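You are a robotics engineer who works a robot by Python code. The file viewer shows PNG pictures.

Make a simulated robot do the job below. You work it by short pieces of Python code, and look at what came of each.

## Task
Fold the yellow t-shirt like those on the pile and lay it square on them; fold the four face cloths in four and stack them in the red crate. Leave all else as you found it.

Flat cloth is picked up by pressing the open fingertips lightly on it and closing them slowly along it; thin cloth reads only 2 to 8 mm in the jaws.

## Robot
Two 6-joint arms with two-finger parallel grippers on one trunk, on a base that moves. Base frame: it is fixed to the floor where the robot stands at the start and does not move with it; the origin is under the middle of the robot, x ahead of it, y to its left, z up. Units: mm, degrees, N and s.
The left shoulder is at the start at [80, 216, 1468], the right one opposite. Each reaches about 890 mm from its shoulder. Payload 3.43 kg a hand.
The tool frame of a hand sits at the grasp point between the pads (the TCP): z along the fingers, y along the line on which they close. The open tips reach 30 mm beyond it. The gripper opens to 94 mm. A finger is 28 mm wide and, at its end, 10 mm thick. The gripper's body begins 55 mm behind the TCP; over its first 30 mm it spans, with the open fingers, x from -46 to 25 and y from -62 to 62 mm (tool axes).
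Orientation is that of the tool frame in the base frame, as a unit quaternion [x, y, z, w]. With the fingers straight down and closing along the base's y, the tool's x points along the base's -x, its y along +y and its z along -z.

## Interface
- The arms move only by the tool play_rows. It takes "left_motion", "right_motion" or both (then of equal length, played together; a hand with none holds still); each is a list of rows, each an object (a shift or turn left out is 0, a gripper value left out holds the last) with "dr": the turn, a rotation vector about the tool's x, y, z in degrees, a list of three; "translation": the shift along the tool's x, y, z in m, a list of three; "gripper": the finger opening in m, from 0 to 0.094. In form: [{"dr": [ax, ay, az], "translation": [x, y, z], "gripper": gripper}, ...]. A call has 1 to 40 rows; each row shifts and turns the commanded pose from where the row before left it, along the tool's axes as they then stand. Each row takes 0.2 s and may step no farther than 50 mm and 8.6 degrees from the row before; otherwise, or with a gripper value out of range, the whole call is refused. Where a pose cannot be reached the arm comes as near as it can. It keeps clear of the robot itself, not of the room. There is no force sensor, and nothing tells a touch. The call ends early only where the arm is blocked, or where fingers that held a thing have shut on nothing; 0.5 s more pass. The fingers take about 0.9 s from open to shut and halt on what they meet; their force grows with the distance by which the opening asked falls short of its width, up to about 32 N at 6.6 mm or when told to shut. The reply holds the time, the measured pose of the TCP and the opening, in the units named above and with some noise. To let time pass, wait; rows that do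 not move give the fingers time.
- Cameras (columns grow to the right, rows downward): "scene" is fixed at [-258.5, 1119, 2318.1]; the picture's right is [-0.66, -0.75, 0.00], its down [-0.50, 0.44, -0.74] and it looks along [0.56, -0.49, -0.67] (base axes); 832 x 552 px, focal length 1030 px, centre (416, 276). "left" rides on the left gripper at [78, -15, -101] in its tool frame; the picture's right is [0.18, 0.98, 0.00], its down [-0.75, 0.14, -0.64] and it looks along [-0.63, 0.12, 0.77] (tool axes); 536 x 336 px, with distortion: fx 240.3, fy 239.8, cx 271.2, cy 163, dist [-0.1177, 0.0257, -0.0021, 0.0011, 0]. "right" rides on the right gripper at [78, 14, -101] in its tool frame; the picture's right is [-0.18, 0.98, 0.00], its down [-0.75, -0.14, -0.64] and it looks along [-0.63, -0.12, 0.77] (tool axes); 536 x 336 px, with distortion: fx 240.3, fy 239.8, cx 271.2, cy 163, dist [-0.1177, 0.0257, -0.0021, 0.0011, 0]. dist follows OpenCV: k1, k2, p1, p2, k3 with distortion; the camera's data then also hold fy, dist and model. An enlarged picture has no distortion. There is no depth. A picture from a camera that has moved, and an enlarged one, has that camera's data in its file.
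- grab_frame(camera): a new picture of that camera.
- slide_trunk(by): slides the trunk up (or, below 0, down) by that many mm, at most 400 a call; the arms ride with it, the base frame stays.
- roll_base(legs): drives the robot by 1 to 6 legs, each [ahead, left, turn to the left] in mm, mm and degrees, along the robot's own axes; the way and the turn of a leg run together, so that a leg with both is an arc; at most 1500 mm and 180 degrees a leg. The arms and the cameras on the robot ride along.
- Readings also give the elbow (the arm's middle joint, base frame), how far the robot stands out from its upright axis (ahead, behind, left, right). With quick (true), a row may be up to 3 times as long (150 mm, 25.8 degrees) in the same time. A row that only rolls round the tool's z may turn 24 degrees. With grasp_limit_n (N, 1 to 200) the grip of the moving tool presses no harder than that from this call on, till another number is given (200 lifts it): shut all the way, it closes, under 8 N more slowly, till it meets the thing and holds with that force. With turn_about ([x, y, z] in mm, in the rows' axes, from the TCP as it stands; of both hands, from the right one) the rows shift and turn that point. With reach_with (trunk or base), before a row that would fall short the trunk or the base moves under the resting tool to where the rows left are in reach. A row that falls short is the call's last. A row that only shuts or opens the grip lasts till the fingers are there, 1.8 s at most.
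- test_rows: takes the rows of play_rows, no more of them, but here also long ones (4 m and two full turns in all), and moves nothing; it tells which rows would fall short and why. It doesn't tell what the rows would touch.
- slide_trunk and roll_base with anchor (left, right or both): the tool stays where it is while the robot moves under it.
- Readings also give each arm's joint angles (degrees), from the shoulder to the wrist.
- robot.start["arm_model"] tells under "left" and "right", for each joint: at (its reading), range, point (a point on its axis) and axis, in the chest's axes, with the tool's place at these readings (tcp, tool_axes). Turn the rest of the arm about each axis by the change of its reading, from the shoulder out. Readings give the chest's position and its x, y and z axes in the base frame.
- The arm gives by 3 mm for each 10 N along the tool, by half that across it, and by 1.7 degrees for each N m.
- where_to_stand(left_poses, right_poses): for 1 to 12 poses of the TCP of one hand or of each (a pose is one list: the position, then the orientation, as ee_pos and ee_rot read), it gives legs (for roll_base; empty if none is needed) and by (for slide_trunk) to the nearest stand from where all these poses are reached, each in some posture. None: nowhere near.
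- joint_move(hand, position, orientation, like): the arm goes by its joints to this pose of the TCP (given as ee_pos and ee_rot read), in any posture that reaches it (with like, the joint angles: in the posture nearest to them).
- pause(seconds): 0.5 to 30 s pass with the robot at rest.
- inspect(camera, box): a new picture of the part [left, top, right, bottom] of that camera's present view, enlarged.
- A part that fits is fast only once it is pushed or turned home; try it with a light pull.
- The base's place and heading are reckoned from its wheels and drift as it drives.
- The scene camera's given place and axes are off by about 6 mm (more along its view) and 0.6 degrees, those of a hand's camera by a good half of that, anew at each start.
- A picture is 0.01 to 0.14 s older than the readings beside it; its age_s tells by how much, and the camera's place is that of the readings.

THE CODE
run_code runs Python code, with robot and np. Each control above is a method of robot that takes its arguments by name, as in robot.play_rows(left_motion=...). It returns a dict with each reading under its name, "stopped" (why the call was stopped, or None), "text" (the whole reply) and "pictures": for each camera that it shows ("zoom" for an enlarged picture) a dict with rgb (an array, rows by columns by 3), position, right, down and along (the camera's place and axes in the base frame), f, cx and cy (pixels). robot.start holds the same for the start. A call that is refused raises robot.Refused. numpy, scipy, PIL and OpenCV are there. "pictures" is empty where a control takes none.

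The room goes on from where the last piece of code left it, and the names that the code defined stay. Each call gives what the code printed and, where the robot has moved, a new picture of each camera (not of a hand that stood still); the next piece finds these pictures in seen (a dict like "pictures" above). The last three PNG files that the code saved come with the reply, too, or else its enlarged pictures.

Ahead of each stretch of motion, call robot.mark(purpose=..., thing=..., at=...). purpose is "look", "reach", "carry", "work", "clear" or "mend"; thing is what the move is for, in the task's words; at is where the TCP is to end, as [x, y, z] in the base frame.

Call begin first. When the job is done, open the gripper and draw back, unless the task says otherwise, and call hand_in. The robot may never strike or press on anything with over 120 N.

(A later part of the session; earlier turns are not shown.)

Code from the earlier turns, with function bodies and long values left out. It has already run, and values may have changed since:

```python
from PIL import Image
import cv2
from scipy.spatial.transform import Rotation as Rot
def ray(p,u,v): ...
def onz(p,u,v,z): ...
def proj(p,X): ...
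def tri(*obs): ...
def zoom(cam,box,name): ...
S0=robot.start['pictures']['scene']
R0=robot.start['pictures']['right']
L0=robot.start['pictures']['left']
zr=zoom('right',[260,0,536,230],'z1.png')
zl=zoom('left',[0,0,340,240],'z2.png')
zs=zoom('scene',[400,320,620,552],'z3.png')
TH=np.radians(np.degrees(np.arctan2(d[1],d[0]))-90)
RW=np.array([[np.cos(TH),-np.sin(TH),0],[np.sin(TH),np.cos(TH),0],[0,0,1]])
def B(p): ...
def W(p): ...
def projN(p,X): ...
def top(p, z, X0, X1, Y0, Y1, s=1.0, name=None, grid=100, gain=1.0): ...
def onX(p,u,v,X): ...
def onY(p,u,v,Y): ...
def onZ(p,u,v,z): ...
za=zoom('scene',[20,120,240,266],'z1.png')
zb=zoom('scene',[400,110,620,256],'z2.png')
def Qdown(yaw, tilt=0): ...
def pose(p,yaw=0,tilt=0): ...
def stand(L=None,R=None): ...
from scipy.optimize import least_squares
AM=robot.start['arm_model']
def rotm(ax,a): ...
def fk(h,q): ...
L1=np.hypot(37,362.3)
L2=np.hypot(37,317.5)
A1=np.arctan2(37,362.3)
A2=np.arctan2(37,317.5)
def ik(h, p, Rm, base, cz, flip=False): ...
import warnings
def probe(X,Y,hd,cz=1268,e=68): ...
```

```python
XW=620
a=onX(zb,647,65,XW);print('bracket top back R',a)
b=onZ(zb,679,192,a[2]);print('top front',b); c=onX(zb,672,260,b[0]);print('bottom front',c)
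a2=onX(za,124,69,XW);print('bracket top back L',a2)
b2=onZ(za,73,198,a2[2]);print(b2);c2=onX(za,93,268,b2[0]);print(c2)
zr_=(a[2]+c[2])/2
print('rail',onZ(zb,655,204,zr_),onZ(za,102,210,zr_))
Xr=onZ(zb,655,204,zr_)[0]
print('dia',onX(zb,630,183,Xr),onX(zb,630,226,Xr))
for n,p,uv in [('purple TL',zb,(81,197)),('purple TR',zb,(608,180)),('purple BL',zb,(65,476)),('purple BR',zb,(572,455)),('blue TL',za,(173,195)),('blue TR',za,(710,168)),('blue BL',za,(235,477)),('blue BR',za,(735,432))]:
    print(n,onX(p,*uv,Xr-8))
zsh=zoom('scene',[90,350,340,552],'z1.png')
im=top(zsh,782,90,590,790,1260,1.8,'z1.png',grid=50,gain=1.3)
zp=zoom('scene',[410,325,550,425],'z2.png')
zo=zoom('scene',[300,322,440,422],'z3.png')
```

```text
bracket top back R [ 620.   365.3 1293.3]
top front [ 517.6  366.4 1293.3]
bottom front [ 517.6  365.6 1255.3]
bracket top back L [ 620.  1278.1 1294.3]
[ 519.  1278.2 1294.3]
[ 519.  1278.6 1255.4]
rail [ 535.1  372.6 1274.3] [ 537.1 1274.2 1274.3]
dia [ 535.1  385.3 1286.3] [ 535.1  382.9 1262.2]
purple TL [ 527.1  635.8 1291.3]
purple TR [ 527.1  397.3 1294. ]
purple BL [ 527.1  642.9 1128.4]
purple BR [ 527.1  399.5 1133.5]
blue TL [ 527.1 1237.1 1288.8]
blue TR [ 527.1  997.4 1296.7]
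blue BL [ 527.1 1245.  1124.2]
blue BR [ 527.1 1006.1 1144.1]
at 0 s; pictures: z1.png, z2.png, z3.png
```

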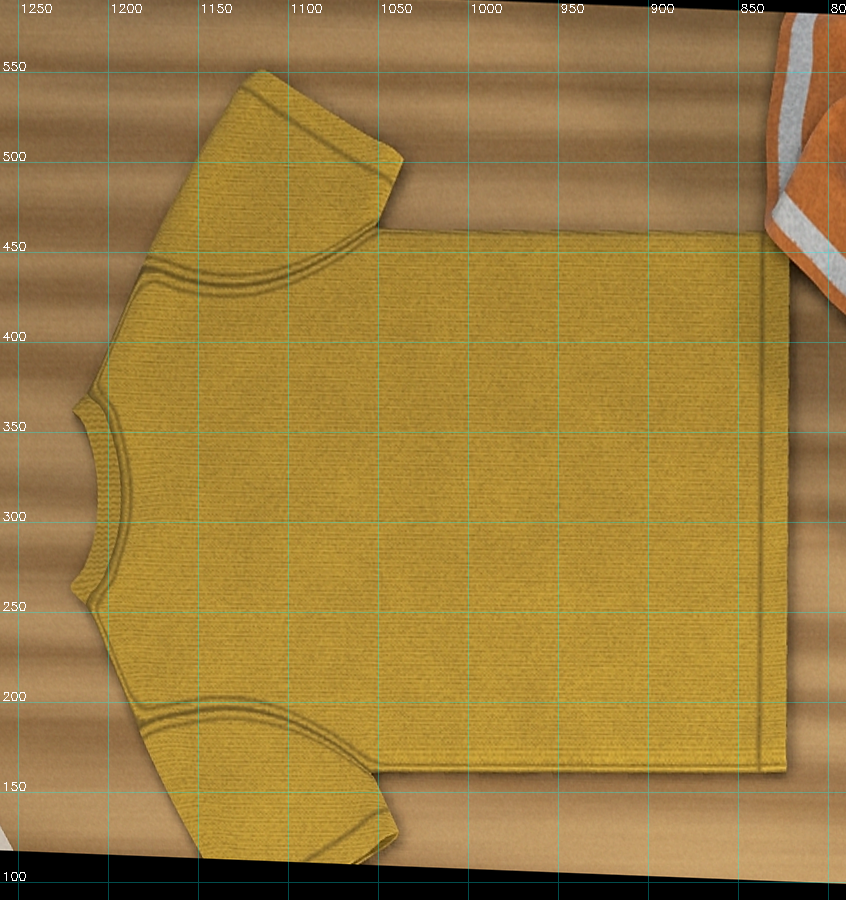

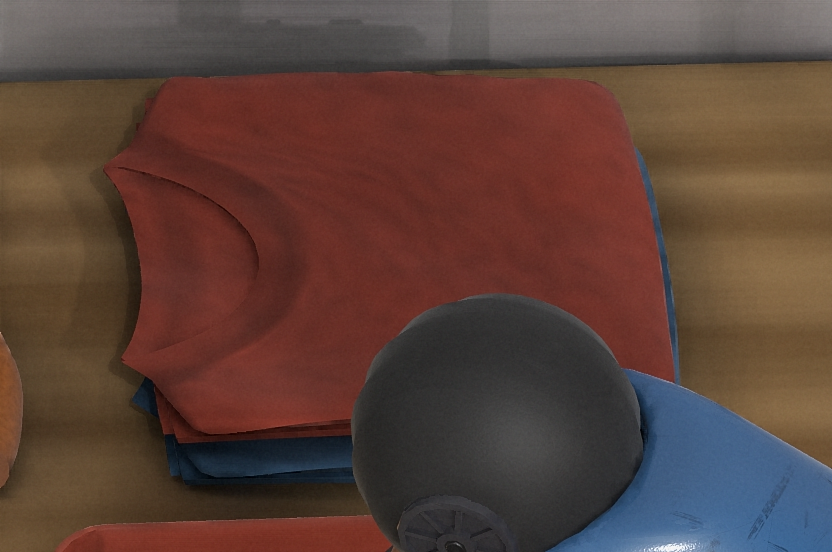

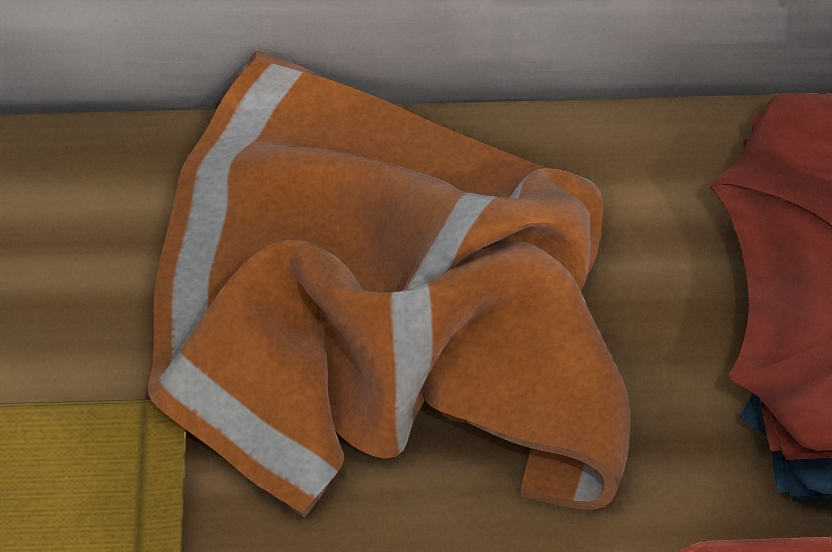

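```python
from scipy.spatial.transform import Slerp
# ---- frames: W is the table frame. Told (odometry) frame -> W by (RO,TO); the scene camera has its own fixed pose.
RO=RW.T.copy();TO=np.zeros(3)
def toW(p): return RO@np.array(p,float)+TO
def toB(p): return RO.T@(np.array(p,float)-TO)
CAMFIX={'left':(np.eye(3),np.zeros(3)),'right':(np.eye(3),np.zeros(3)),'scene':(np.eye(3),np.zeros(3))}
def camW(p,name):
    q=dict(p);q['name']=name
    A=np.array([p['right'],p['down'],p['along']],float).T
    U,_,Vt=np.linalg.svd(A);A=U@Vt
    if name=='scene': A=RW.T@A;o=RW.T@np.array(p['position'])
    else: A=RO@A;o=toW(p['position'])
    q['A0']=A.copy();q['o0']=o.copy()
    dR,dt=CAMFIX[name];o=o+A@dt;A=A@dR
    q['position']=o;q['right'],q['down'],q['along']=A.T
    return q
def hit(p,u,v,z=None,X=None,Y=None):
    o,d=ray(p,u,v)
    i,val=(2,z) if z is not None else ((0,X) if X is not None else (1,Y))
    return o+d*(val-o[i])/d[i]
def top(p,z,X0,X1,Y0,Y1,s=1.0,name=None,grid=50,gain=1.0):
    H=int((X1-X0)*s);Wd=int((Y1-Y0)*s)
    r,c=np.mgrid[0:H,0:Wd]
    P=np.stack([X1-r/s,Y1-c/s,np.full(r.shape,z,float)],-1)
    u,v=projN(p,P)
    im=cv2.remap(np.ascontiguousarray(p['rgb']),u.astype('f4'),v.astype('f4'),cv2.INTER_CUBIC)
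    im=np.clip(im*float(gain),0,255).astype('u1')
    if grid: im=drawgrid(im,X0,X1,Y0,Y1,s,grid)
    if name: Image.fromarray(im).save(name)
    return im
def drawgrid(im,X0,X1,Y0,Y1,s,grid):
    H,Wd=im.shape[:2];ov=im.copy()
    Xs=range(int(np.ceil(X0/grid))*grid,int(X1)+1,grid);Ys=range(int(np.ceil(Y0/grid))*grid,int(Y1)+1,grid)
    for X in Xs: y=int(round((X1-X)*s));cv2.line(ov,(0,y),(Wd,y),(0,255,255),1)
    for Y in Ys: x=int(round((Y1-Y)*s));cv2.line(ov,(x,0),(x,H),(0,255,255),1)
    im=cv2.addWeighted(ov,0.25,im,0.75,0)
    for X in Xs: y=int(round((X1-X)*s));cv2.putText(im,str(X),(2,y-2),0,0.4,(255,255,255),1)
    for Y in Ys: x=int(round((Y1-Y)*s));cv2.putText(im,str(Y),(x+2,12),0,0.4,(255,255,255),1)
    return im
def grab(c): return camW(robot.grab_frame(camera=c)['pictures'][c],c)
def zoom(c,box,name=None):
    p=camW(robot.inspect(camera=c,box=[int(b) for b in box])['pictures']['zoom'],c)
    if name: Image.fromarray(p['rgb']).save(name)
    return p
S0w=camW(S0,'scene');L0w=camW(L0,'left');R0w=camW(R0,'right');zshw=camW(zsh,'scene');zpw=camW(zp,'scene')
def Rz(a): return Rot.from_euler('z',a,degrees=True).as_matrix()
def ori(yaw=0,tx=0,ty=0):
    # fingers down, turned by yaw about Z; then fingers lean toward +X by tx and toward +Y by ty (deg)
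    return Rot.from_rotvec(np.radians([ty,-tx,0])).as_matrix()@Rz(yaw)@np.diag([-1.,1,-1])
def tcp(tip,Rm): return np.array(tip,float)-30*Rm[:,2]
ST={};LAST=robot.start;CMD={}
def upd(r):
    global LAST
    LAST=r
    for h in ('left','right'):
        if h+'_ee_pos' in r:
            ST[h]=(toW(r[h+'_ee_pos']),RO@Rot.from_quat(r[h+'_ee_rot']).as_matrix(),r[h+'_width'])
    if 'chest position' in r:
        c=toW(r['chest position']);ax=RO@np.array(r['chest axes'][0])
        ST['base']=(c[0],c[1],np.degrees(np.arctan2(ax[1],ax[0])));ST['cz']=c[2]
upd(robot.start)
def show():
    for h in ('left','right'):
        p,Rm,w=ST[h];print(h,'tip',p+30*Rm[:,2],'z',np.round(Rm[:,2],2).tolist(),'w',w,'q',LAST.get(h+'_joint angles'))
    print('base',np.round(ST['base'],1),'cz',round(ST['cz'],1),'t',LAST.get('time'),'stopped',LAST.get('stopped'),'out',LAST.get('stands out'))
LIM=np.array([[-107,107],[-66,124],[0,0],[2,147],[-164,164],[-115,115],[-172,172]])
def chk(h,tip,Rm,base=None,cz=None,v=True):
    r=ik(h,tcp(tip,Rm),Rm,base or ST['base'],cz or ST['cz'])
    if r is None:
        if v: print(h,np.array(tip),'OUT OF REACH')
        return None
    q,el,w=r;bad=[i for i in range(7) if i!=2 and not LIM[i,0]<=q[i]<=LIM[i,1]]
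    if v: print(h,np.array(tip,float),'q',np.round(q).tolist(),'el',np.round(el).tolist(),'BAD' if bad else '',bad or '')
    return None if bad else r
ZT=779
for cz in (1300,1380):
  b=(-150,790,0);print(cz)
  chk('left',[535,1110,ZT],ori(-90),b,cz);chk('right',[450,865,ZT],ori(90),b,cz)
  chk('left',[280,1110,ZT],ori(-90,35),b,cz);chk('right',[345,865,ZT],ori(90,35),b,cz)
  chk('left',[90,1110,ZT],ori(-90),b,cz);chk('right',[175,850,ZT],ori(90),b,cz)
  chk('left',[350,1110,ZT],ori(-90,-30),b,cz);chk('right',[280,850,ZT],ori(90,-30),b,cz)
```

```text
1300
left [ 535. 1110.  779.] q [10.0, 52.0, 0.0, 28.0, 0.0, -80.0, -100.0] el [233.0, 1058.0, 1106.0]  
right [450. 865. 779.] q [-29.0, 45.0, 0.0, 42.0, 0.0, -87.0, -61.0] el [175.0, 711.0, 1068.0]  
left [ 280. 1110.  779.] q [26.0, -18.0, 0.0, 120.0, 15.0, -70.0, -117.0] el [-141.0, 971.0, 944.0]  
right [345. 865. 779.] q [-46.0, 8.0, 0.0, 94.0, -25.0, -77.0, -44.0] el [-11.0, 636.0, 946.0]  
left [  90. 1110.  779.] q [33.0, -26.0, 0.0, 132.0, 0.0, -107.0, -123.0] el [-174.0, 938.0, 957.0]  
right [175. 850. 779.] q [-48.0, 3.0, 0.0, 107.0, 0.0, -110.0, -42.0] el [-32.0, 618.0, 940.0]  
left [ 350. 1110.  779.] q [11.0, 33.0, 0.0, 57.0, -6.0, -120.0, -103.0] el [156.0, 1049.0, 1018.0] BAD [5]
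right [280. 850. 779.] q [-31.0, 32.0, 0.0, 59.0, 16.0, -117.0, -55.0] el [123.0, 689.0, 1013.0] BAD [5]
1380
left [ 535 1110  779] OUT OF REACH
right [450 865 779] OUT OF REACH
left [ 280. 1110.  779.] q [26.0, -18.0, 0.0, 105.0, 17.0, -56.0, -122.0] el [-139.0, 973.0, 1024.0]  
right [345. 865. 779.] q [-46.0, 8.0, 0.0, 78.0, -27.0, -64.0, -37.0] el [-8.0, 638.0, 1027.0]  
left [  90. 1110.  779.] q [33.0, -26.0, 0.0, 118.0, 0.0, -92.0, -123.0] el [-177.0, 936.0, 1039.0]  
right [175. 850. 779.] q [-48.0, 2.0, 0.0, 94.0, 0.0, -96.0, -42.0] el [-37.0, 611.0, 1019.0]  
left [ 350. 1110.  779.] q [11.0, 41.0, 0.0, 29.0, -6.0, -99.0, -100.0] el [188.0, 1056.0, 1129.0]  
right [280. 850. 779.] q [-31.0, 38.0, 0.0, 33.0, 15.0, -98.0, -61.0] el [148.0, 703.0, 1119.0]
at 0 s; pictures: none, as the robot has not moved
```

```python
from scipy.interpolate import PchipInterpolator
def cur(h):
    p,Rm,w=CMD.get(h,ST[h]);return (p+30*Rm[:,2],Rm,w)
def K(L=None,R=None,v=40,n=None): return dict(left=L,right=R,v=v,n=n)
def plan(keys,wr=7.5):
    hs=[h for h in ('left','right') if any(k[h] is not None for k in keys)]
    P={h:[cur(h)] for h in hs};T=[0]
    for k in keys:
        n=1
        for h in hs:
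            a=P[h][-1];b=k[h] if k[h] is not None else a
            b=(np.array(b[0],float) if b[0] is not None else a[0],b[1] if b[1] is not None else a[1],b[2] if len(b)>2 and b[2] is not None else a[2])
            P[h].append(b)
            n=max(n,np.linalg.norm(tcp(b[0],b[1])-tcp(a[0],a[1]))/k['v'],np.degrees(Rot.from_matrix(a[1].T@b[1]).magnitude())/wr)
        T.append(T[-1]+max(int(np.ceil(n-1e-6)),k['n'] or 1))
    t=np.arange(1,T[-1]+1);out={}
    for h in hs:
        pts=np.array([x[0] for x in P[h]])
        tips=PchipInterpolator(T,pts)(t) if len(T)>2 else pts[0]+np.outer(t/T[-1],pts[1]-pts[0])
        Rs=Slerp(T,Rot.from_matrix([x[1] for x in P[h]]))(t).as_matrix()
        g=np.interp(t,T,[x[2] for x in P[h]])
        out[h]=list(zip(tips,Rs,g))
    return out
def handpts(h,tip,Rm,g):
    s=-1 if h=='left' else 1;w=g/2+10
    pts=[(x,y,30) for x in(-14,14) for y in (-w,w)]
    pts+=[(x,y,z) for x in(-46,25) for y in(-62,62) for z in(-55,-85)]
    pts+=[(78+dx,15*s+dy,-101+dz) for dx in(-20,22) for dy in(-22,22) for dz in(-22,14)]
    return tcp(tip,Rm)+np.array(pts)@Rm.T
def seg_d(a,b,c,d):
    s=np.linspace(0,1,9)[:,None];A=a+s*(b-a);C=c+s*(d-c)
    return np.linalg.norm(A[:,None]-C[None],axis=2).min()
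def check(pl,base=None,cz=None,v=True):
    N=len(next(iter(pl.values())));msgs=[];mind=1e9;prev={}
    for i in range(N):
        geo={}
        for h in ('left','right'):
            tip,Rm,g=pl[h][i] if h in pl else cur(h)
            r=ik(h,tcp(tip,Rm),Rm,base or ST['base'],cz or ST['cz'])
            if r is None: msgs.append((i,h,'reach'));continue
            q,el,w=r;geo[h]=(el,w,tip,handpts(h,tip,Rm,g),Rm)
            if h not in pl: continue
            bad=[(j,round(q[j])) for j in range(7) if j!=2 and not LIM[j,0]+.5<=q[j]<=LIM[j,1]-.5]
            if bad: msgs.append((i,h,'lim',bad))
            if h in prev and np.abs(q-prev[h]).max()>25: msgs.append((i,h,'jump',np.round(q-prev[h]).tolist()))
            prev[h]=q
            hp=geo[h][3]
            if hp[:,0].max()>612 or w[0]>560: msgs.append((i,h,'back wall',round(hp[:,0].max())))
            if hp[:,1].max()>1300 or w[1]>1250: msgs.append((i,h,'left wall'))
            if ((hp[:,0]<45)&(hp[:,1]>1195)).any() or (el[0]<90 and el[1]>1130) or (w[0]<90 and w[1]>1145): msgs.append((i,h,'door'))
            if hp[4:,2].min()<ZT+8: msgs.append((i,h,'body on table',round(hp[4:,2].min()-ZT)))
            if el[0]>-40 and el[2]<ZT+80: msgs.append((i,h,'elbow table'))
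            if ((hp[:,0]>110)&(hp[:,0]<350)&(hp[:,1]>372)&(hp[:,1]<665)&(hp[:,2]<850)).any(): msgs.append((i,h,'in crate zone'))
            if w[0]>455 and 1070<w[2]<1345 and w[1]>300: msgs.append((i,h,'wrist at rail cloths',np.round(w).tolist()))
        if len(geo)==2:
            a,b=geo['left'],geo['right']
            d=min(seg_d(a[0],a[1],b[0],b[1])-105,seg_d(a[0],a[1],b[1],b[2]-85*b[4][:,2])-105,seg_d(b[0],b[1],a[1],a[2]-85*a[4][:,2])-105)
            from scipy.spatial.distance import cdist
            d=min(d,cdist(a[3],b[3]).min()-10);mind=min(mind,d)
            if d<0: msgs.append((i,'arms',round(d)))
    if v:
        print('rows',N,'min arm gap',round(mind),'issues',len(msgs),msgs[:4],msgs[-2:] if len(msgs)>4 else '')
    return msgs
def torows(h,seq,start=None):
    p,Rm,_=start or CMD.get(h,ST[h]);rows=[]
    for tip,R2,g in seq:
        p2=tcp(tip,R2)
        rows.append(dict(translation=(Rm.T@(p2-p)/1000).tolist(),dr=np.degrees(Rot.from_matrix(Rm.T@R2).as_rotvec()).tolist(),gripper=float(np.clip(g,0,94))/1000))
        p,Rm=p2,R2
    return rows
def play(pl,force=False,**kw):
    m=check(pl)
    if m and not force: raise RuntimeError('plan has issues')
    N=len(next(iter(pl.values())));nch=int(np.ceil(N/40));sz=int(np.ceil(N/nch))
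    for h in pl:
        rr=torows(h,pl[h]);mx=max(np.linalg.norm(r['translation']) for r in rr)
        if mx>(0.15 if kw.get('quick') else 0.05): raise RuntimeError('step too long %f'%mx)
    for i in range(0,N,sz):
        a={h+'_motion':torows(h,pl[h][i:i+sz]) for h in pl}
        r=robot.play_rows(**a,**kw);upd(r)
        for h in pl:
            tip,Rm,g=pl[h][min(i+sz,N)-1];CMD[h]=(tcp(tip,Rm),Rm,g)
        if r['stopped']:
            print('STOPPED',r['stopped'],r['text'][-400:])
            for h in pl: CMD[h]=(ST[h][0],ST[h][1],CMD[h][2])
            return r
    for h in pl: print(h,'err',ST[h][0]-CMD[h][0],'rot',round(np.degrees(Rot.from_matrix(ST[h][1].T@CMD[h][1]).magnitude()),2),'w',ST[h][2])
    return r
def mark(purpose,thing,tip): robot.mark(purpose=purpose,thing=thing,at=[float(x) for x in toB(np.array(tip,float)+[0,0,30])])
def resync(r):
    upd(r)
    for h in ('left','right'): CMD[h]=(ST[h][0],ST[h][1],CMD[h][2] if h in CMD else ST[h][2])
hd0=-np.degrees(TH)
Lr=W([400,270,1010]);Rr=W([400,-40,1010])
pl=plan([K(L=(Lr,ori(hd0-90),45),R=(Rr,ori(hd0+90),45))])
check(pl)
# first leg as an arc
th=np.radians(-hd0);V=np.array([[np.sin(th),-(1-np.cos(th))],[1-np.cos(th),np.sin(th)]])/th
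leg1=np.linalg.solve(V,B([-380,150,0])[:2]);print(leg1)
mark('reach','yellow t-shirt',[450,865,ZT])
r=play(pl);show()
```

```text
rows 13 min arm gap 201 issues 19 [(0, 'left', 'lim', [(5, -115)]), (1, 'left', 'lim', [(5, -116)]), (2, 'left', 'lim', [(5, -116)]), (3, 'left', 'lim', [(5, -117)])] [(12, 'left', 'lim', [(5, -123)]), (12, 'right', 'lim', [(5, -121)])]
[-313.5  274.5]
rows 13 min arm gap 201 issues 19 [(0, 'left', 'lim', [(5, -115)]), (1, 'left', 'lim', [(5, -116)]), (2, 'left', 'lim', [(5, -116)]), (3, 'left', 'lim', [(5, -117)])] [(12, 'left', 'lim', [(5, -123)]), (12, 'right', 'lim', [(5, -121)])]
Traceback (most recent call last):
  File "code12", line 102, in <module>
    r=play(pl);show()
  File "code12", line 74, in play
    if m and not force: raise RuntimeError('plan has issues')
                        ^^^^^^^^^^^^^^^^^^^^^^^^^^^^^^^^^^^^^
RuntimeError: plan has issues
at 0 s; pictures: none, as the robot has not moved
```

```python
Lr=W([450,270,990]);Rr=W([450,-40,990])
pl=plan([K(L=(Lr,Rz(hd0)@ori(-90,20),45),R=(Rr,Rz(hd0)@ori(90,20),45))])
mark('reach','yellow t-shirt',[450,865,ZT])
r=play(pl);show()
r=robot.roll_base(legs=[[float(leg1[0]),float(leg1[1]),-float(hd0)],[0,540,0]]);resync(r);show()
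```

```text
rows 13 min arm gap 201 issues 0 [] 
left err [ 0.2 -0.9  0.4] rot 0.04 w 45.0
right err [-0.1 -0.7  0.6] rot 0.29 w 44.7
left tip [177.2 493.1 990.4] z [0.27, 0.22, -0.94] w 45.0 q [10.5, -7.0, 0.0, 123.3, 3.6, -96.5, -99.5]
right tip [373.5 253.5 990.7] z [0.27, 0.22, -0.94] w 44.7 q [-31.4, -0.2, 0.0, 116.2, -10.6, -98.3, -61.8]
base [-0.2 -0.3 39.3] cz 1467.7 t 3.1 stopped None out [480.0, 400.0, 370.0, 360.0]
left tip [ 75.4 963.2 989.6] z [0.34, -0.0, -0.94] w 45.0 q [10.6, -7.0, 0.0, 123.3, 3.5, -96.4, -99.5]
right tip [ 73.1 653.  989.8] z [0.34, -0.01, -0.94] w 44.7 q [-31.4, -0.1, 0.0, 116.0, -10.6, -98.3, -61.6]
base [-376.2  697.4   -0.5] cz 1467.7 t 10.1 stopped None out [480.0, 410.0, 380.0, 380.0]
at 10 s; pictures: scene, right, left
```

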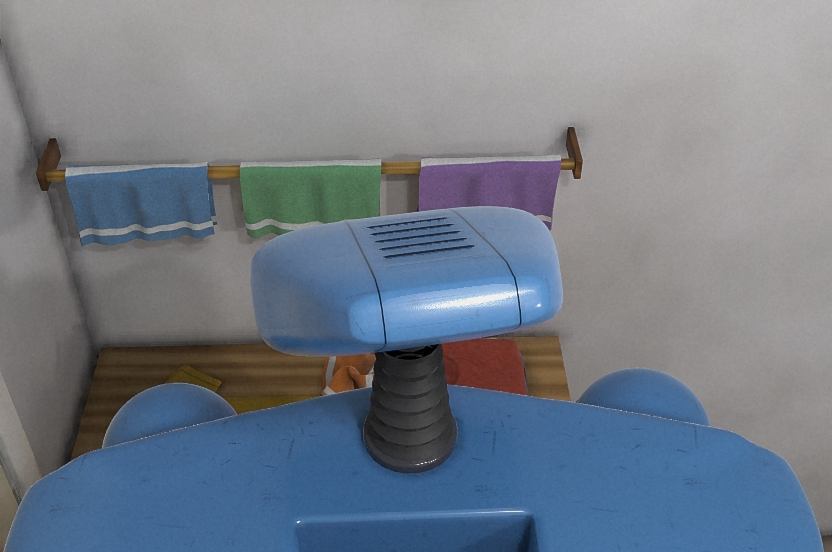

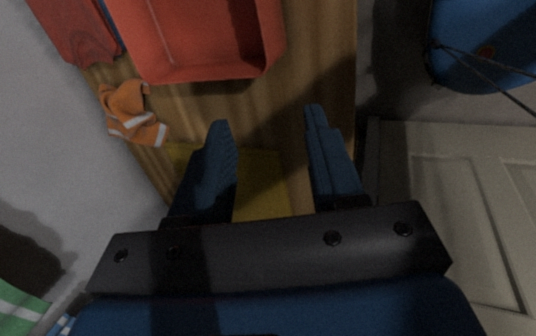

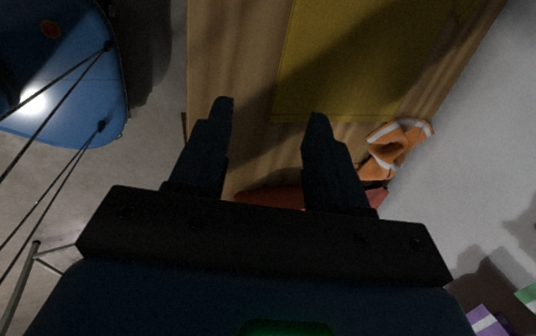

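```python
pl_=camW(seen['left'],'left');pr_=camW(seen['right'],'right')
a=top(pl_,ZT,-300,700,300,1300,0.8,grid=100,gain=2.2);b=top(pr_,ZT,-300,700,300,1300,0.8,grid=100,gain=2.2)
Image.fromarray(np.hstack([a,b])).save('z1.png')
def br(p,g=2.0,name=None):
    im=(255*np.clip(p['rgb']/255.*g,0,1)**0.8).astype('u1')
    im=cv2.resize(im,None,fx=2,fy=2,interpolation=cv2.INTER_CUBIC)
    if name: Image.fromarray(im).save(name)
    return im
br(pl_,1.6,'z2.png');br(pr_,1.6,'z3.png')
print(tri((pl_,49,29),(pr_,487,51)))
print(tri((pl_,108,45),(pr_,434,44)))
```

```text
(array([-295.6,  839. ,  268.9]), [1.8, 1.8])
(array([-148.1,  806.8,  291.3]), [2.7, 2.7])
at 10 s; pictures: z1.png, z2.png, z3.png
```

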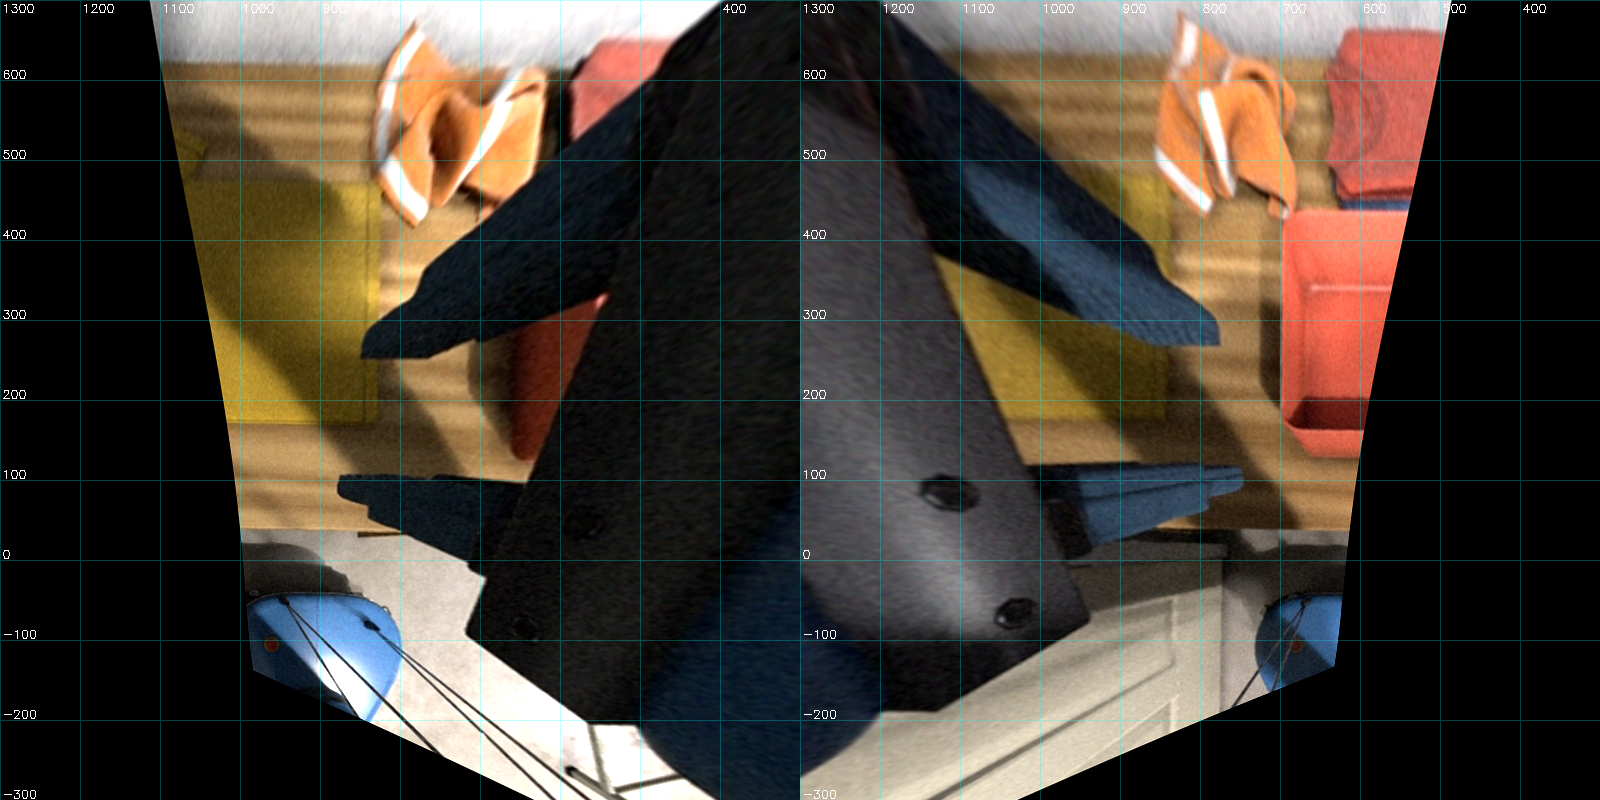

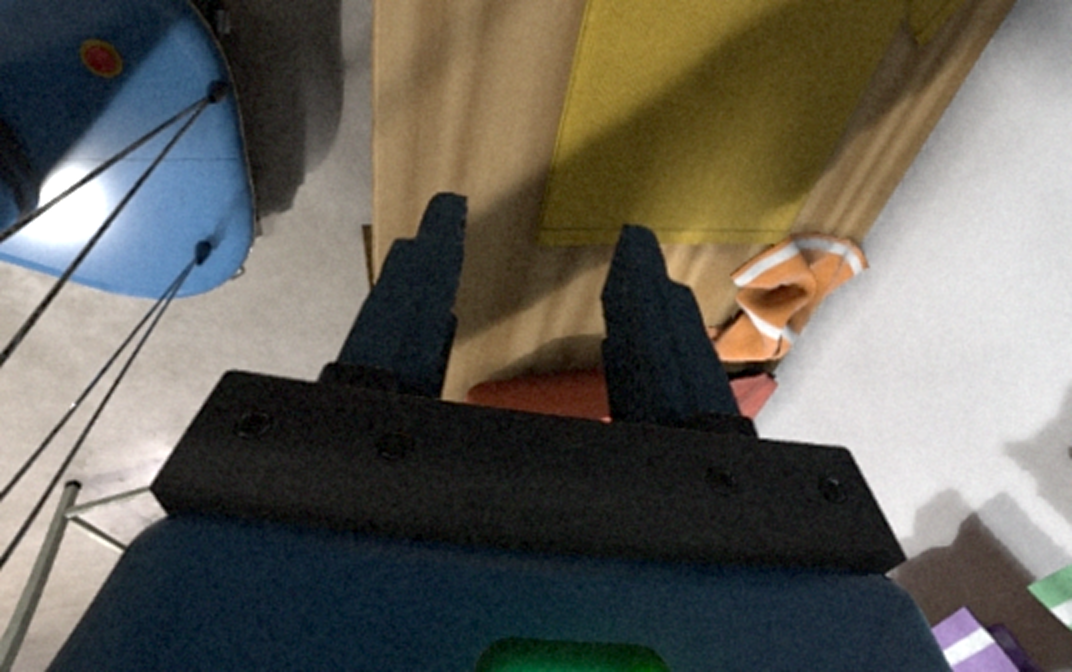

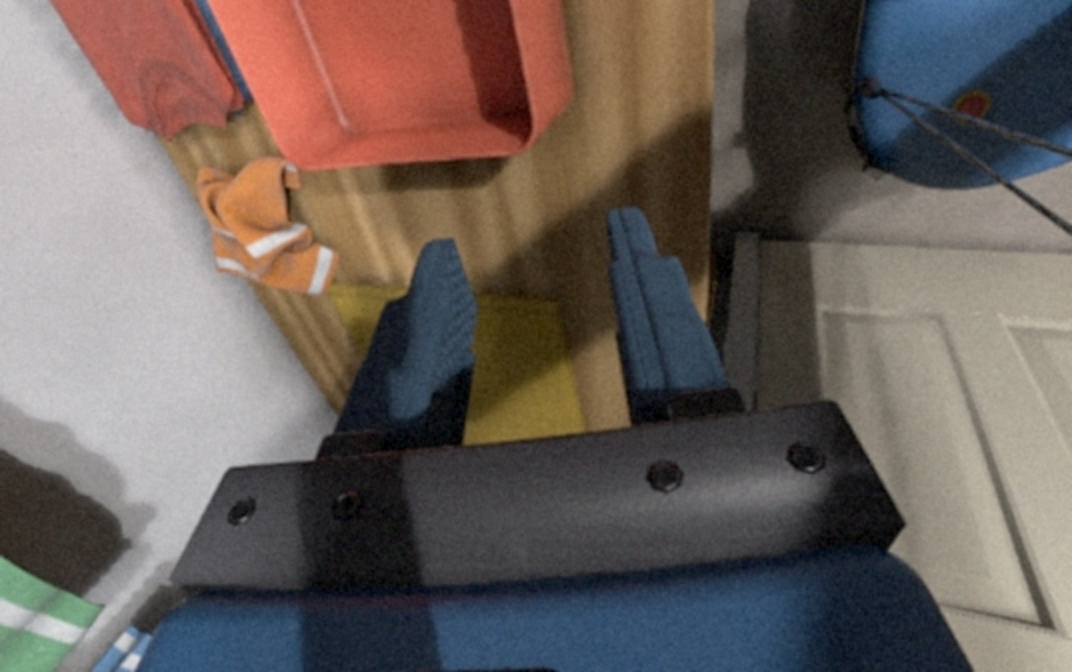

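```python
VIEWS=[('L0',L0w),('R0',R0w),('L1',pl_),('R1',pr_)]
mark('reach','yellow t-shirt',[450,865,ZT])
r=robot.roll_base(legs=[[228,95,0.5]]);resync(r);show()
pl2=camW(r['pictures']['left'],'left') if r['pictures'] else grab('left');pr2=camW(r['pictures']['right'],'right') if r['pictures'] else grab('right')
a=top(pl2,ZT,0,700,300,1350,0.8,grid=100,gain=1.8);b=top(pr2,ZT,0,700,300,1350,0.8,grid=100,gain=1.8)
Image.fromarray(np.hstack([a,b])).save('z1.png')
```

```text
left tip [ 303.6 1059.8  990.7] z [0.35, 0.0, -0.94] w 45.0 q [10.6, -7.0, 0.0, 123.3, 3.5, -96.4, -99.5]
right tip [303.4 749.6 990.4] z [0.35, -0.0, -0.94] w 44.7 q [-31.4, -0.1, 0.0, 116.0, -10.6, -98.4, -61.6]
base [-146.8  790.6   -0.1] cz 1467.7 t 12.8 stopped None out [480.0, 380.0, 380.0, 370.0]
at 13 s; pictures: scene, right, left, z1.png
```

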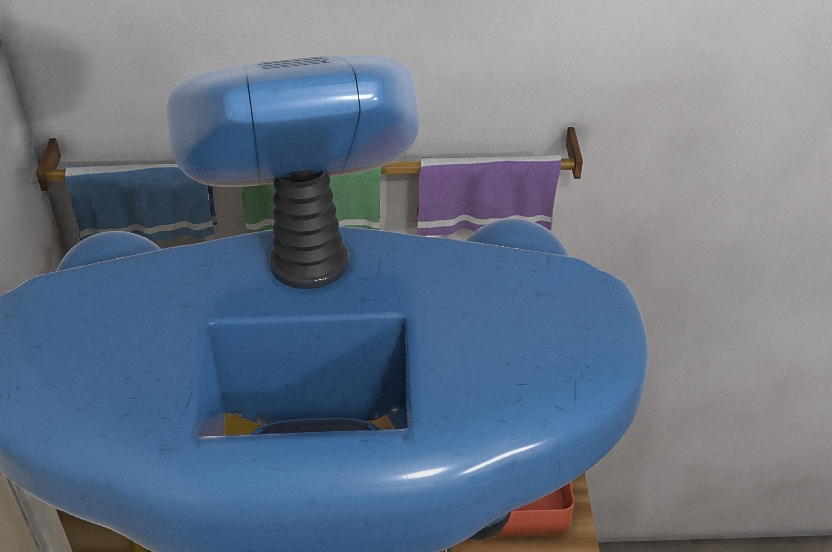

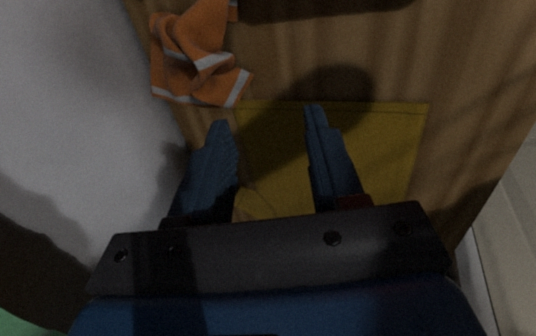

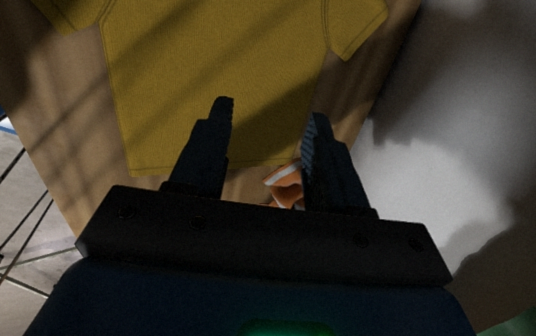

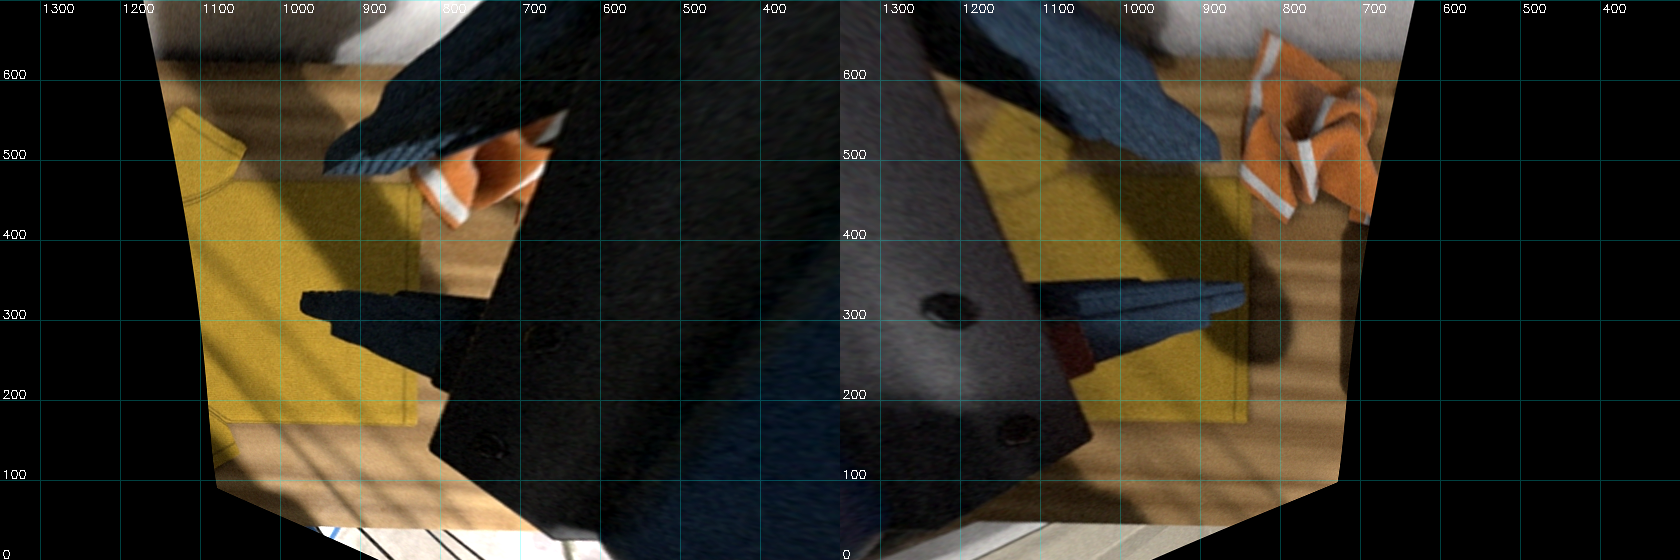

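```python
def camW(p,name):
    q=dict(p);q['name']=name
    A=np.array([p['right'],p['down'],p['along']],float).T
    U,_,Vt=np.linalg.svd(A);A=U@Vt
    if name=='scene': A=RW.T@A;o=RW.T@np.array(p['position']);Rt=np.eye(3)
    else: A=RO@A;o=toW(p['position']);Rt=ST[name][1]
    q['A0']=A.copy();q['o0']=o.copy();q['Rt']=Rt.copy()
    return refix(q)
def refix(q):
    dR,dt=CAMFIX[q['name']];Rt=q['Rt']
    q['position']=q['o0']+Rt@dt;A=Rt@dR@Rt.T@q['A0']
    q['right'],q['down'],q['along']=A.T
    return q
def camtool(q,h):
    s=1 if h=='left' else -1
    Ac=np.array([[0.1844*s,0.9828,0],[-0.7545,0.1416*s,-0.6408],[-0.6298,0.1182*s,0.7677]]).T
    U,_,Vt=np.linalg.svd(q['A0']@Ac.T);return U@Vt
for n,q in VIEWS: q['Rt']=camtool(q,q['name'])
for q in (S0w,zshw,zpw): q['Rt']=np.eye(3)
pl2=grab('left');pr2=grab('right')
FE={'hemN':(162,823),'pitN':(161,1054),'cuffN':(127,1039),'pitF':(463,1050),'cuffF':(502,1036),'tipF':(552,1114),'hemFs':(460,838)}
def zat(c,P,half=40,base=None):
    b=base or grab(c);u,v=proj(b,P);H,Wd=b['rgb'].shape[:2]
    if not(0<=u<Wd and 0<=v<H): return None
    x0=int(np.clip(u-half*1.6,0,Wd-3.2*half));y0=int(np.clip(v-half,0,H-2*half))
    return zoom(c,[x0,y0,x0+3.2*half,y0+2*half])
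def norm(im):
    m=np.percentile(im,97);return np.clip(im*(220/max(m,10)),0,255).astype('u1')
def patch(p,c,z=781,h=30,s=3):
    im=norm(top(p,z,c[0]-h,c[0]+h,c[1]-h,c[1]+h,s,grid=0))
    ov=im.copy()
    for k in range(0,2*h+1,10): cv2.line(ov,(k*s,0),(k*s,2*h*s),(0,255,255),1);cv2.line(ov,(0,k*s),(2*h*s,k*s),(0,255,255),1)
    return cv2.addWeighted(ov,0.2,im,0.8,0)
ZV={}
rowsim=[]
for vn,b in [('S',zshw),('L0',L0w),('L1',pl_),('R1',pr_),('L2',pl2),('R2',pr2)]:
    row=[]
    for fn,c in FE.items():
        p=b
        if vn in('L2','R2'): p=zat(b['name'],[c[0]+10,c[1]+10,781],30,b) or b
        ZV[vn,fn]=p
        im=patch(p,c);cv2.putText(im,vn+' '+fn,(2,12),0,0.45,(255,255,255),1);row.append(im)
    rowsim.append(np.hstack(row))
Image.fromarray(np.vstack(rowsim)).save('z1.png')
```

```text
at 13 s; pictures: z1.png
```

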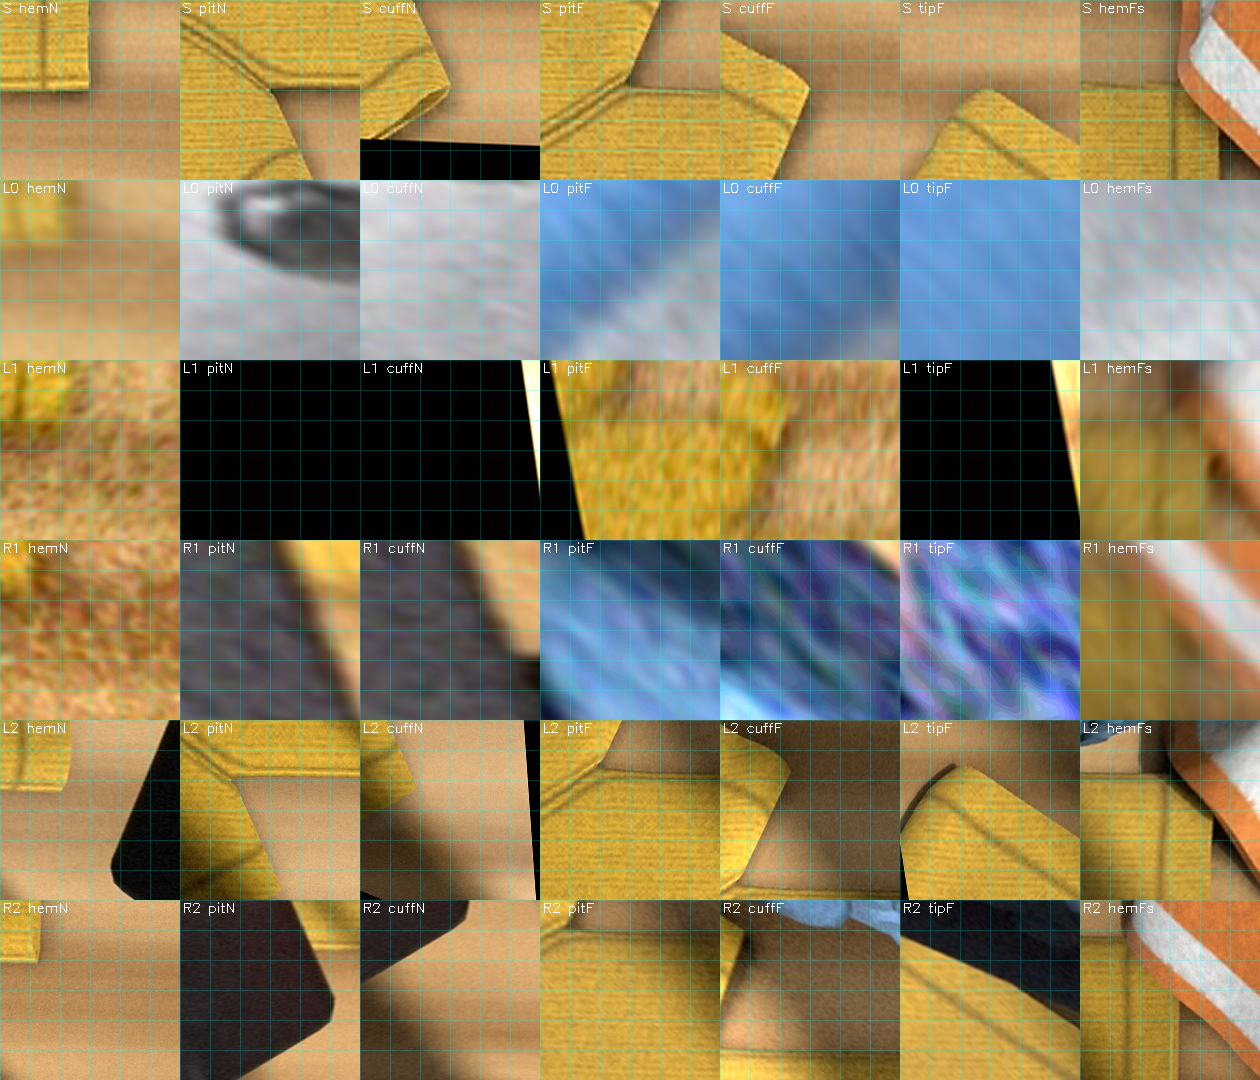

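```python
OBS=[]  # (view, stop, feature, u, v, sigma_mm)
def addpatch(vn,stop,fn,x,y,sig,z=781,h=30,s=3,c=None):
    p=ZV[vn,fn];c=c or FE[fn];P=[c[0]+h-y/s,c[1]+h-x/s,z];u,v=proj(p,P);OBS.append((p,stop,fn,u,v,sig))
for vn,stop,sig,d in [('S',0,1,dict(hemN=(89,92),pitN=(91,90),cuffN=(89,88),pitF=(90,84),cuffF=(89,88),tipF=(88,89),hemFs=(93,89))),
  ('L0',0,3,dict(hemN=(70,66))),('L1',1,3,dict(hemN=(72,62),pitF=(70,42),cuffF=(68,45),hemFs=(88,47))),('R1',1,3,dict(hemN=(30,48))),
  ('L2',2,1,dict(hemN=(65,72),pitN=(54,58),cuffN=(56,70),pitF=(61,46),cuffF=(70,52),tipF=(64,46),hemFs=(88,52))),
  ('R2',2,1.2,dict(hemN=(39,64),pitF=(32,30),cuffF=(23,35),hemFs=(48,38)))]:
    for fn,(x,y) in d.items(): addpatch(vn,stop,fn,x,y,sig)
def old(p,name,Rt):
    q=camW(p,name);q['Rt']=Rt;return q
OBS+=[(old(zs,'scene',np.eye(3)),0,'tBR',532,38.5,1),(old(zr,'right',R0w['Rt']),0,'tBR',131,173,1.5),(old(zl,'left',L0w['Rt']),0,'tBR',13,224,2)]
FZ={k:(3,1.5) for k in FE};FZ['tipF']=(5,3);FZ['cuffF']=(5,3);FZ['cuffN']=(5,3);FZ['tBR']=(0,0.3)
def BA(OBS,zprior=(781,20),v=True):
    fs=sorted({o[2] for o in OBS});stops=sorted({o[1] for o in OBS}-{0});cams=['scene','left','right']
    D=[]
    for p,st,fn,u,vv,sig in OBS:
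        q=dict(p);q['position']=p['o0'];q['right'],q['down'],q['along']=p['A0'].T
        o,d=ray(q,u,vv);D.append((o,d,p['Rt'],cams.index(p['name']),st,fs.index(fn),sig))
    x0=[zprior[0]]+[0]*18+[0]*(3*len(stops))
    for i,f in enumerate(fs):
        o,d=[(x[0],x[1]) for x in D if x[5]==i][0];z=zprior[0]+FZ.get(f,(20,100))[0];x0+=list(o+d*(z-o[2])/d[2])
    def unpack(x): return x[0],x[1:19].reshape(3,6),dict(zip(stops,x[19:19+3*len(stops)].reshape(-1,3))),x[19+3*len(stops):].reshape(-1,3)
    def res(x):
        z,C,O,F=unpack(x);r=[]
        for o,d,Rt,ci,st,fi,sig in D:
            o=o+Rt@C[ci,:3];d=Rt@Rot.from_rotvec(np.radians(C[ci,3:])).as_matrix()@Rt.T@d
            if st: c=np.array([-150,790,0]);Rr=Rz(O[st][2]);o=Rr@(o-c)+c+[O[st][0],O[st][1],0];d=Rr@d
            e=F[fi]-o;r+=list((e-d*(e@d))/sig)
        r+=list(C[0,:3]/5)+list(C[0,3:]/0.4)+list(C[1:,:3].ravel()/2.2)+list(C[1:,3:].ravel()/0.25)
        for s in stops: r+=[O[s][0]/15,O[s][1]/15,O[s][2]/1]
        for f,P in zip(fs,F):
            if f in FZ: r.append((P[2]-z-FZ[f][0])/FZ[f][1])
        r.append((z-zprior[0])/zprior[1])
        return np.array(r)
    s=least_squares(res,np.array(x0,float));z,C,O,F=unpack(s.x);cov=np.linalg.inv(s.jac.T@s.jac)
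    if v:
        print('z',round(z,1),'+-',round(np.sqrt(cov[0,0]),1),'cost',round(2*s.cost,1),'n',len(OBS))
        print(np.round(C,2).tolist());print({k:np.round(o,2).tolist() for k,o in O.items()})
        print({f:np.round(P,1).tolist() for f,P in zip(fs,F)})
    return z,C,O,dict(zip(fs,F))
z,C,O,F=BA(OBS)
```

```text
z 782.5 +- 2.3 cost 14.1 n 27
[[1.92, 1.19, 1.57, 0.12, -0.11, 0.03], [-0.87, 1.16, -0.74, 0.09, 0.08, -0.15], [1.65, 1.53, 0.86, -0.11, 0.12, -0.07]]
{1: [-3.16, -5.11, 0.24], 2: [-4.0, -8.09, 0.38]}
{'cuffF': [504.7, 1040.9, 788.1], 'cuffN': [130.5, 1044.1, 787.7], 'hemFs': [464.7, 841.1, 787.0], 'hemN': [165.9, 828.1, 785.8], 'pitF': [470.6, 1055.7, 784.7], 'pitN': [166.6, 1059.2, 784.6], 'tBR': [612.1, 346.7, 782.4], 'tipF': [555.7, 1119.6, 787.3]}
at 13 s; pictures: none, as the robot has not moved
```

```python
def applycal(C):
    for i,c in enumerate(['scene','left','right']): CAMFIX[c]=(Rot.from_rotvec(np.radians(C[i,3:])).as_matrix(),C[i,:3].copy())
def shiftframe(o,c=(-150,790,0)):
    global RO,TO
    c=np.array(c,float);Rr=Rz(o[2]);t=c-Rr@c+[o[0],o[1],0]
    RO=Rr@RO;TO=Rr@TO+t
    for h in CMD: CMD[h]=(Rr@CMD[h][0]+t,Rr@CMD[h][1],CMD[h][2])
    upd(LAST);return Rr,t
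def moved(q,o,c=(-150,790,0)):
    c=np.array(c,float);Rr=Rz(o[2]);q=dict(q);q['o0']=Rr@(q['o0']-c)+c+[o[0],o[1],0];q['A0']=Rr@q['A0'];q['Rt']=Rr@q['Rt'];return refix(q)
zrw=[o[0] for o in OBS if o[2]=='tBR'][1];zlw=[o[0] for o in OBS if o[2]=='tBR'][2]
applycal(C);shiftframe(O[2]);ZT=782.5
OBS=[((moved(o[0],O[2]) if o[1]==2 else o[0]),)+o[1:] for o in OBS]
O1=O[1];show()
vs=[refix(zpw),refix(zrw),moved(pr_,O1),refix(zlw)]
Image.fromarray(np.vstack([np.hstack([drawgrid(norm(top(p,z_,360,620,400,670,1.4,grid=0)),360,620,400,670,1.4,50) for p in vs]) for z_ in (820,832)])).save('z1.png')
```

```text
left tip [ 297.8 1054.7  990.7] z [0.35, 0.0, -0.94] w 45.0 q [10.6, -7.0, 0.0, 123.3, 3.5, -96.4, -99.5]
right tip [299.6 744.5 990.4] z [0.35, 0.0, -0.94] w 44.7 q [-31.4, -0.1, 0.0, 116.0, -10.6, -98.4, -61.6]
base [-150.8  782.5    0.2] cz 1467.7 t 12.8 stopped None out [480.0, 380.0, 380.0, 370.0]
at 13 s; pictures: z1.png
```

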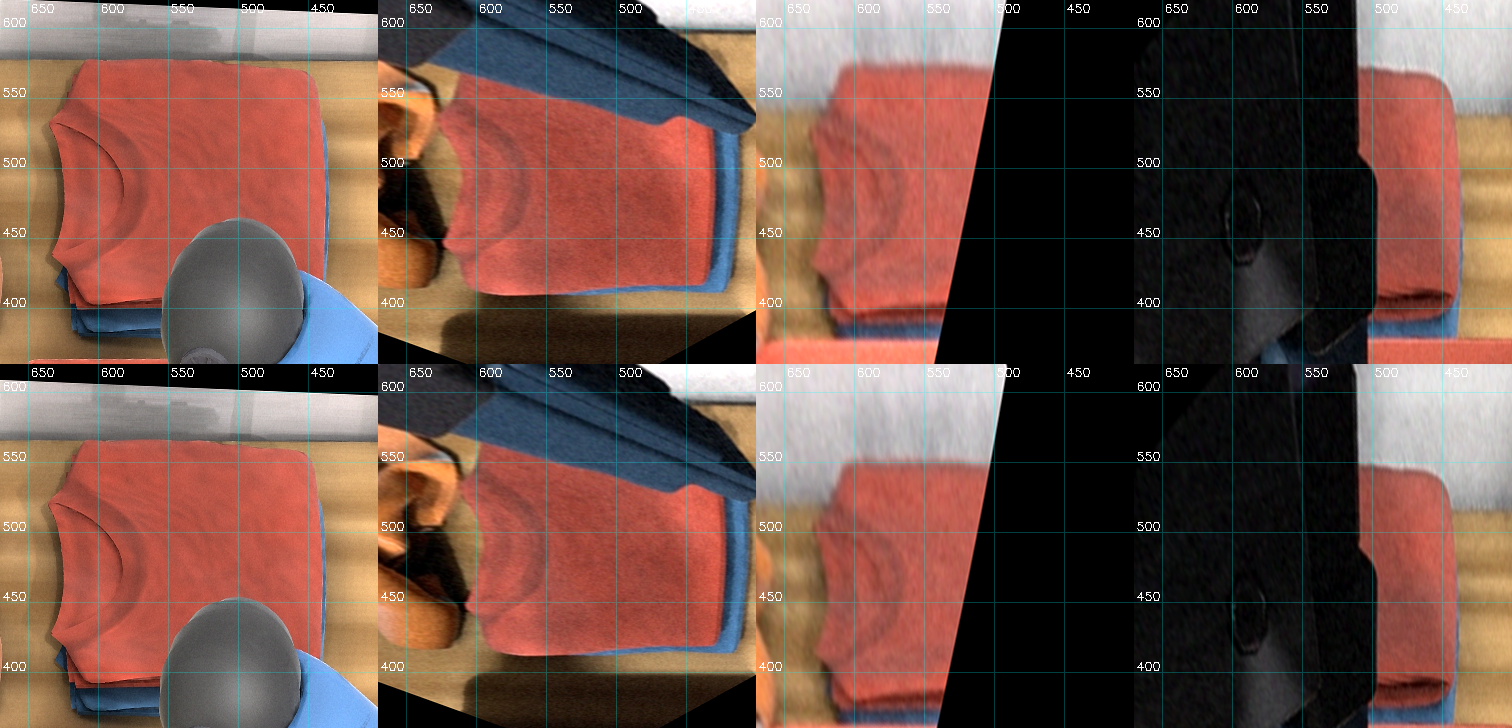

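```python
mark('reach','yellow t-shirt',[522,1112,ZT])
play(plan([K(L=([480,1112,1010],ori(-90,15),40),R=([420,868,1010],ori(90,15),34))]))
pl3=grab('left');pr3=grab('right')
for vn,b in [('L3',pl3),('R3',pr3)]:
    for fn in FE: ZV[vn,fn]=zat(b['name'],F[fn],30,b) or b
r=robot.slide_trunk(by=-190);resync(r);show()
pl4=grab('left');pr4=grab('right')
for vn,b in [('L4',pl4),('R4',pr4)]:
    for fn in FE: ZV[vn,fn]=zat(b['name'],F[fn],50,b) or b
def sheet(vns,name='z1.png'):
    rowsim=[]
    for vn in vns:
        row=[]
        for fn in FE:
            im=patch(ZV[vn,fn],F[fn],F[fn][2]);cv2.putText(im,vn+' '+fn,(2,12),0,0.45,(255,255,255),1);row.append(im)
        rowsim.append(np.hstack(row))
    Image.fromarray(np.vstack(rowsim)).save(name)
sheet(['L3','R3','L4','R4'])
```

```text
rows 5 min arm gap 121 issues 0 [] 
left err [ 1.1  0.6 -1.3] rot 0.33 w 39.0
right err [ 1.4  1.2 -0.7] rot 0.16 w 33.6
left tip [ 481.3 1113.   820.2] z [0.26, -0.0, -0.97] w 39.0 q [12.8, 26.2, 0.0, 84.5, 3.5, -96.1, -102.5]
right tip [421.3 869.1 819.8] z [0.26, 0.0, -0.97] w 33.6 q [-34.7, 29.5, 0.0, 79.1, -8.5, -96.1, -56.7]
base [-149.1  783.9    0.3] cz 1278.1 t 17.6 stopped None out [660.0, 380.0, 430.0, 370.0]
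Traceback (most recent call last):
  File "code19", line 19, in <module>
    sheet(['L3','R3','L4','R4'])
    ~~~~~^^^^^^^^^^^^^^^^^^^^^^^
  File "code19", line 17, in sheet
    rowsim.append(np.hstack(row))
                  ~~~~~~~~~^^^^^
ValueError: all the input array dimensions except for the concatenation axis must match exactly, but along dimension 0, the array at index 0 has size 180 and the array at index 4 has size 179
at 18 s; pictures: scene, right, left, 097_zoom.png, 098_zoom.png, 099_zoom.png
```

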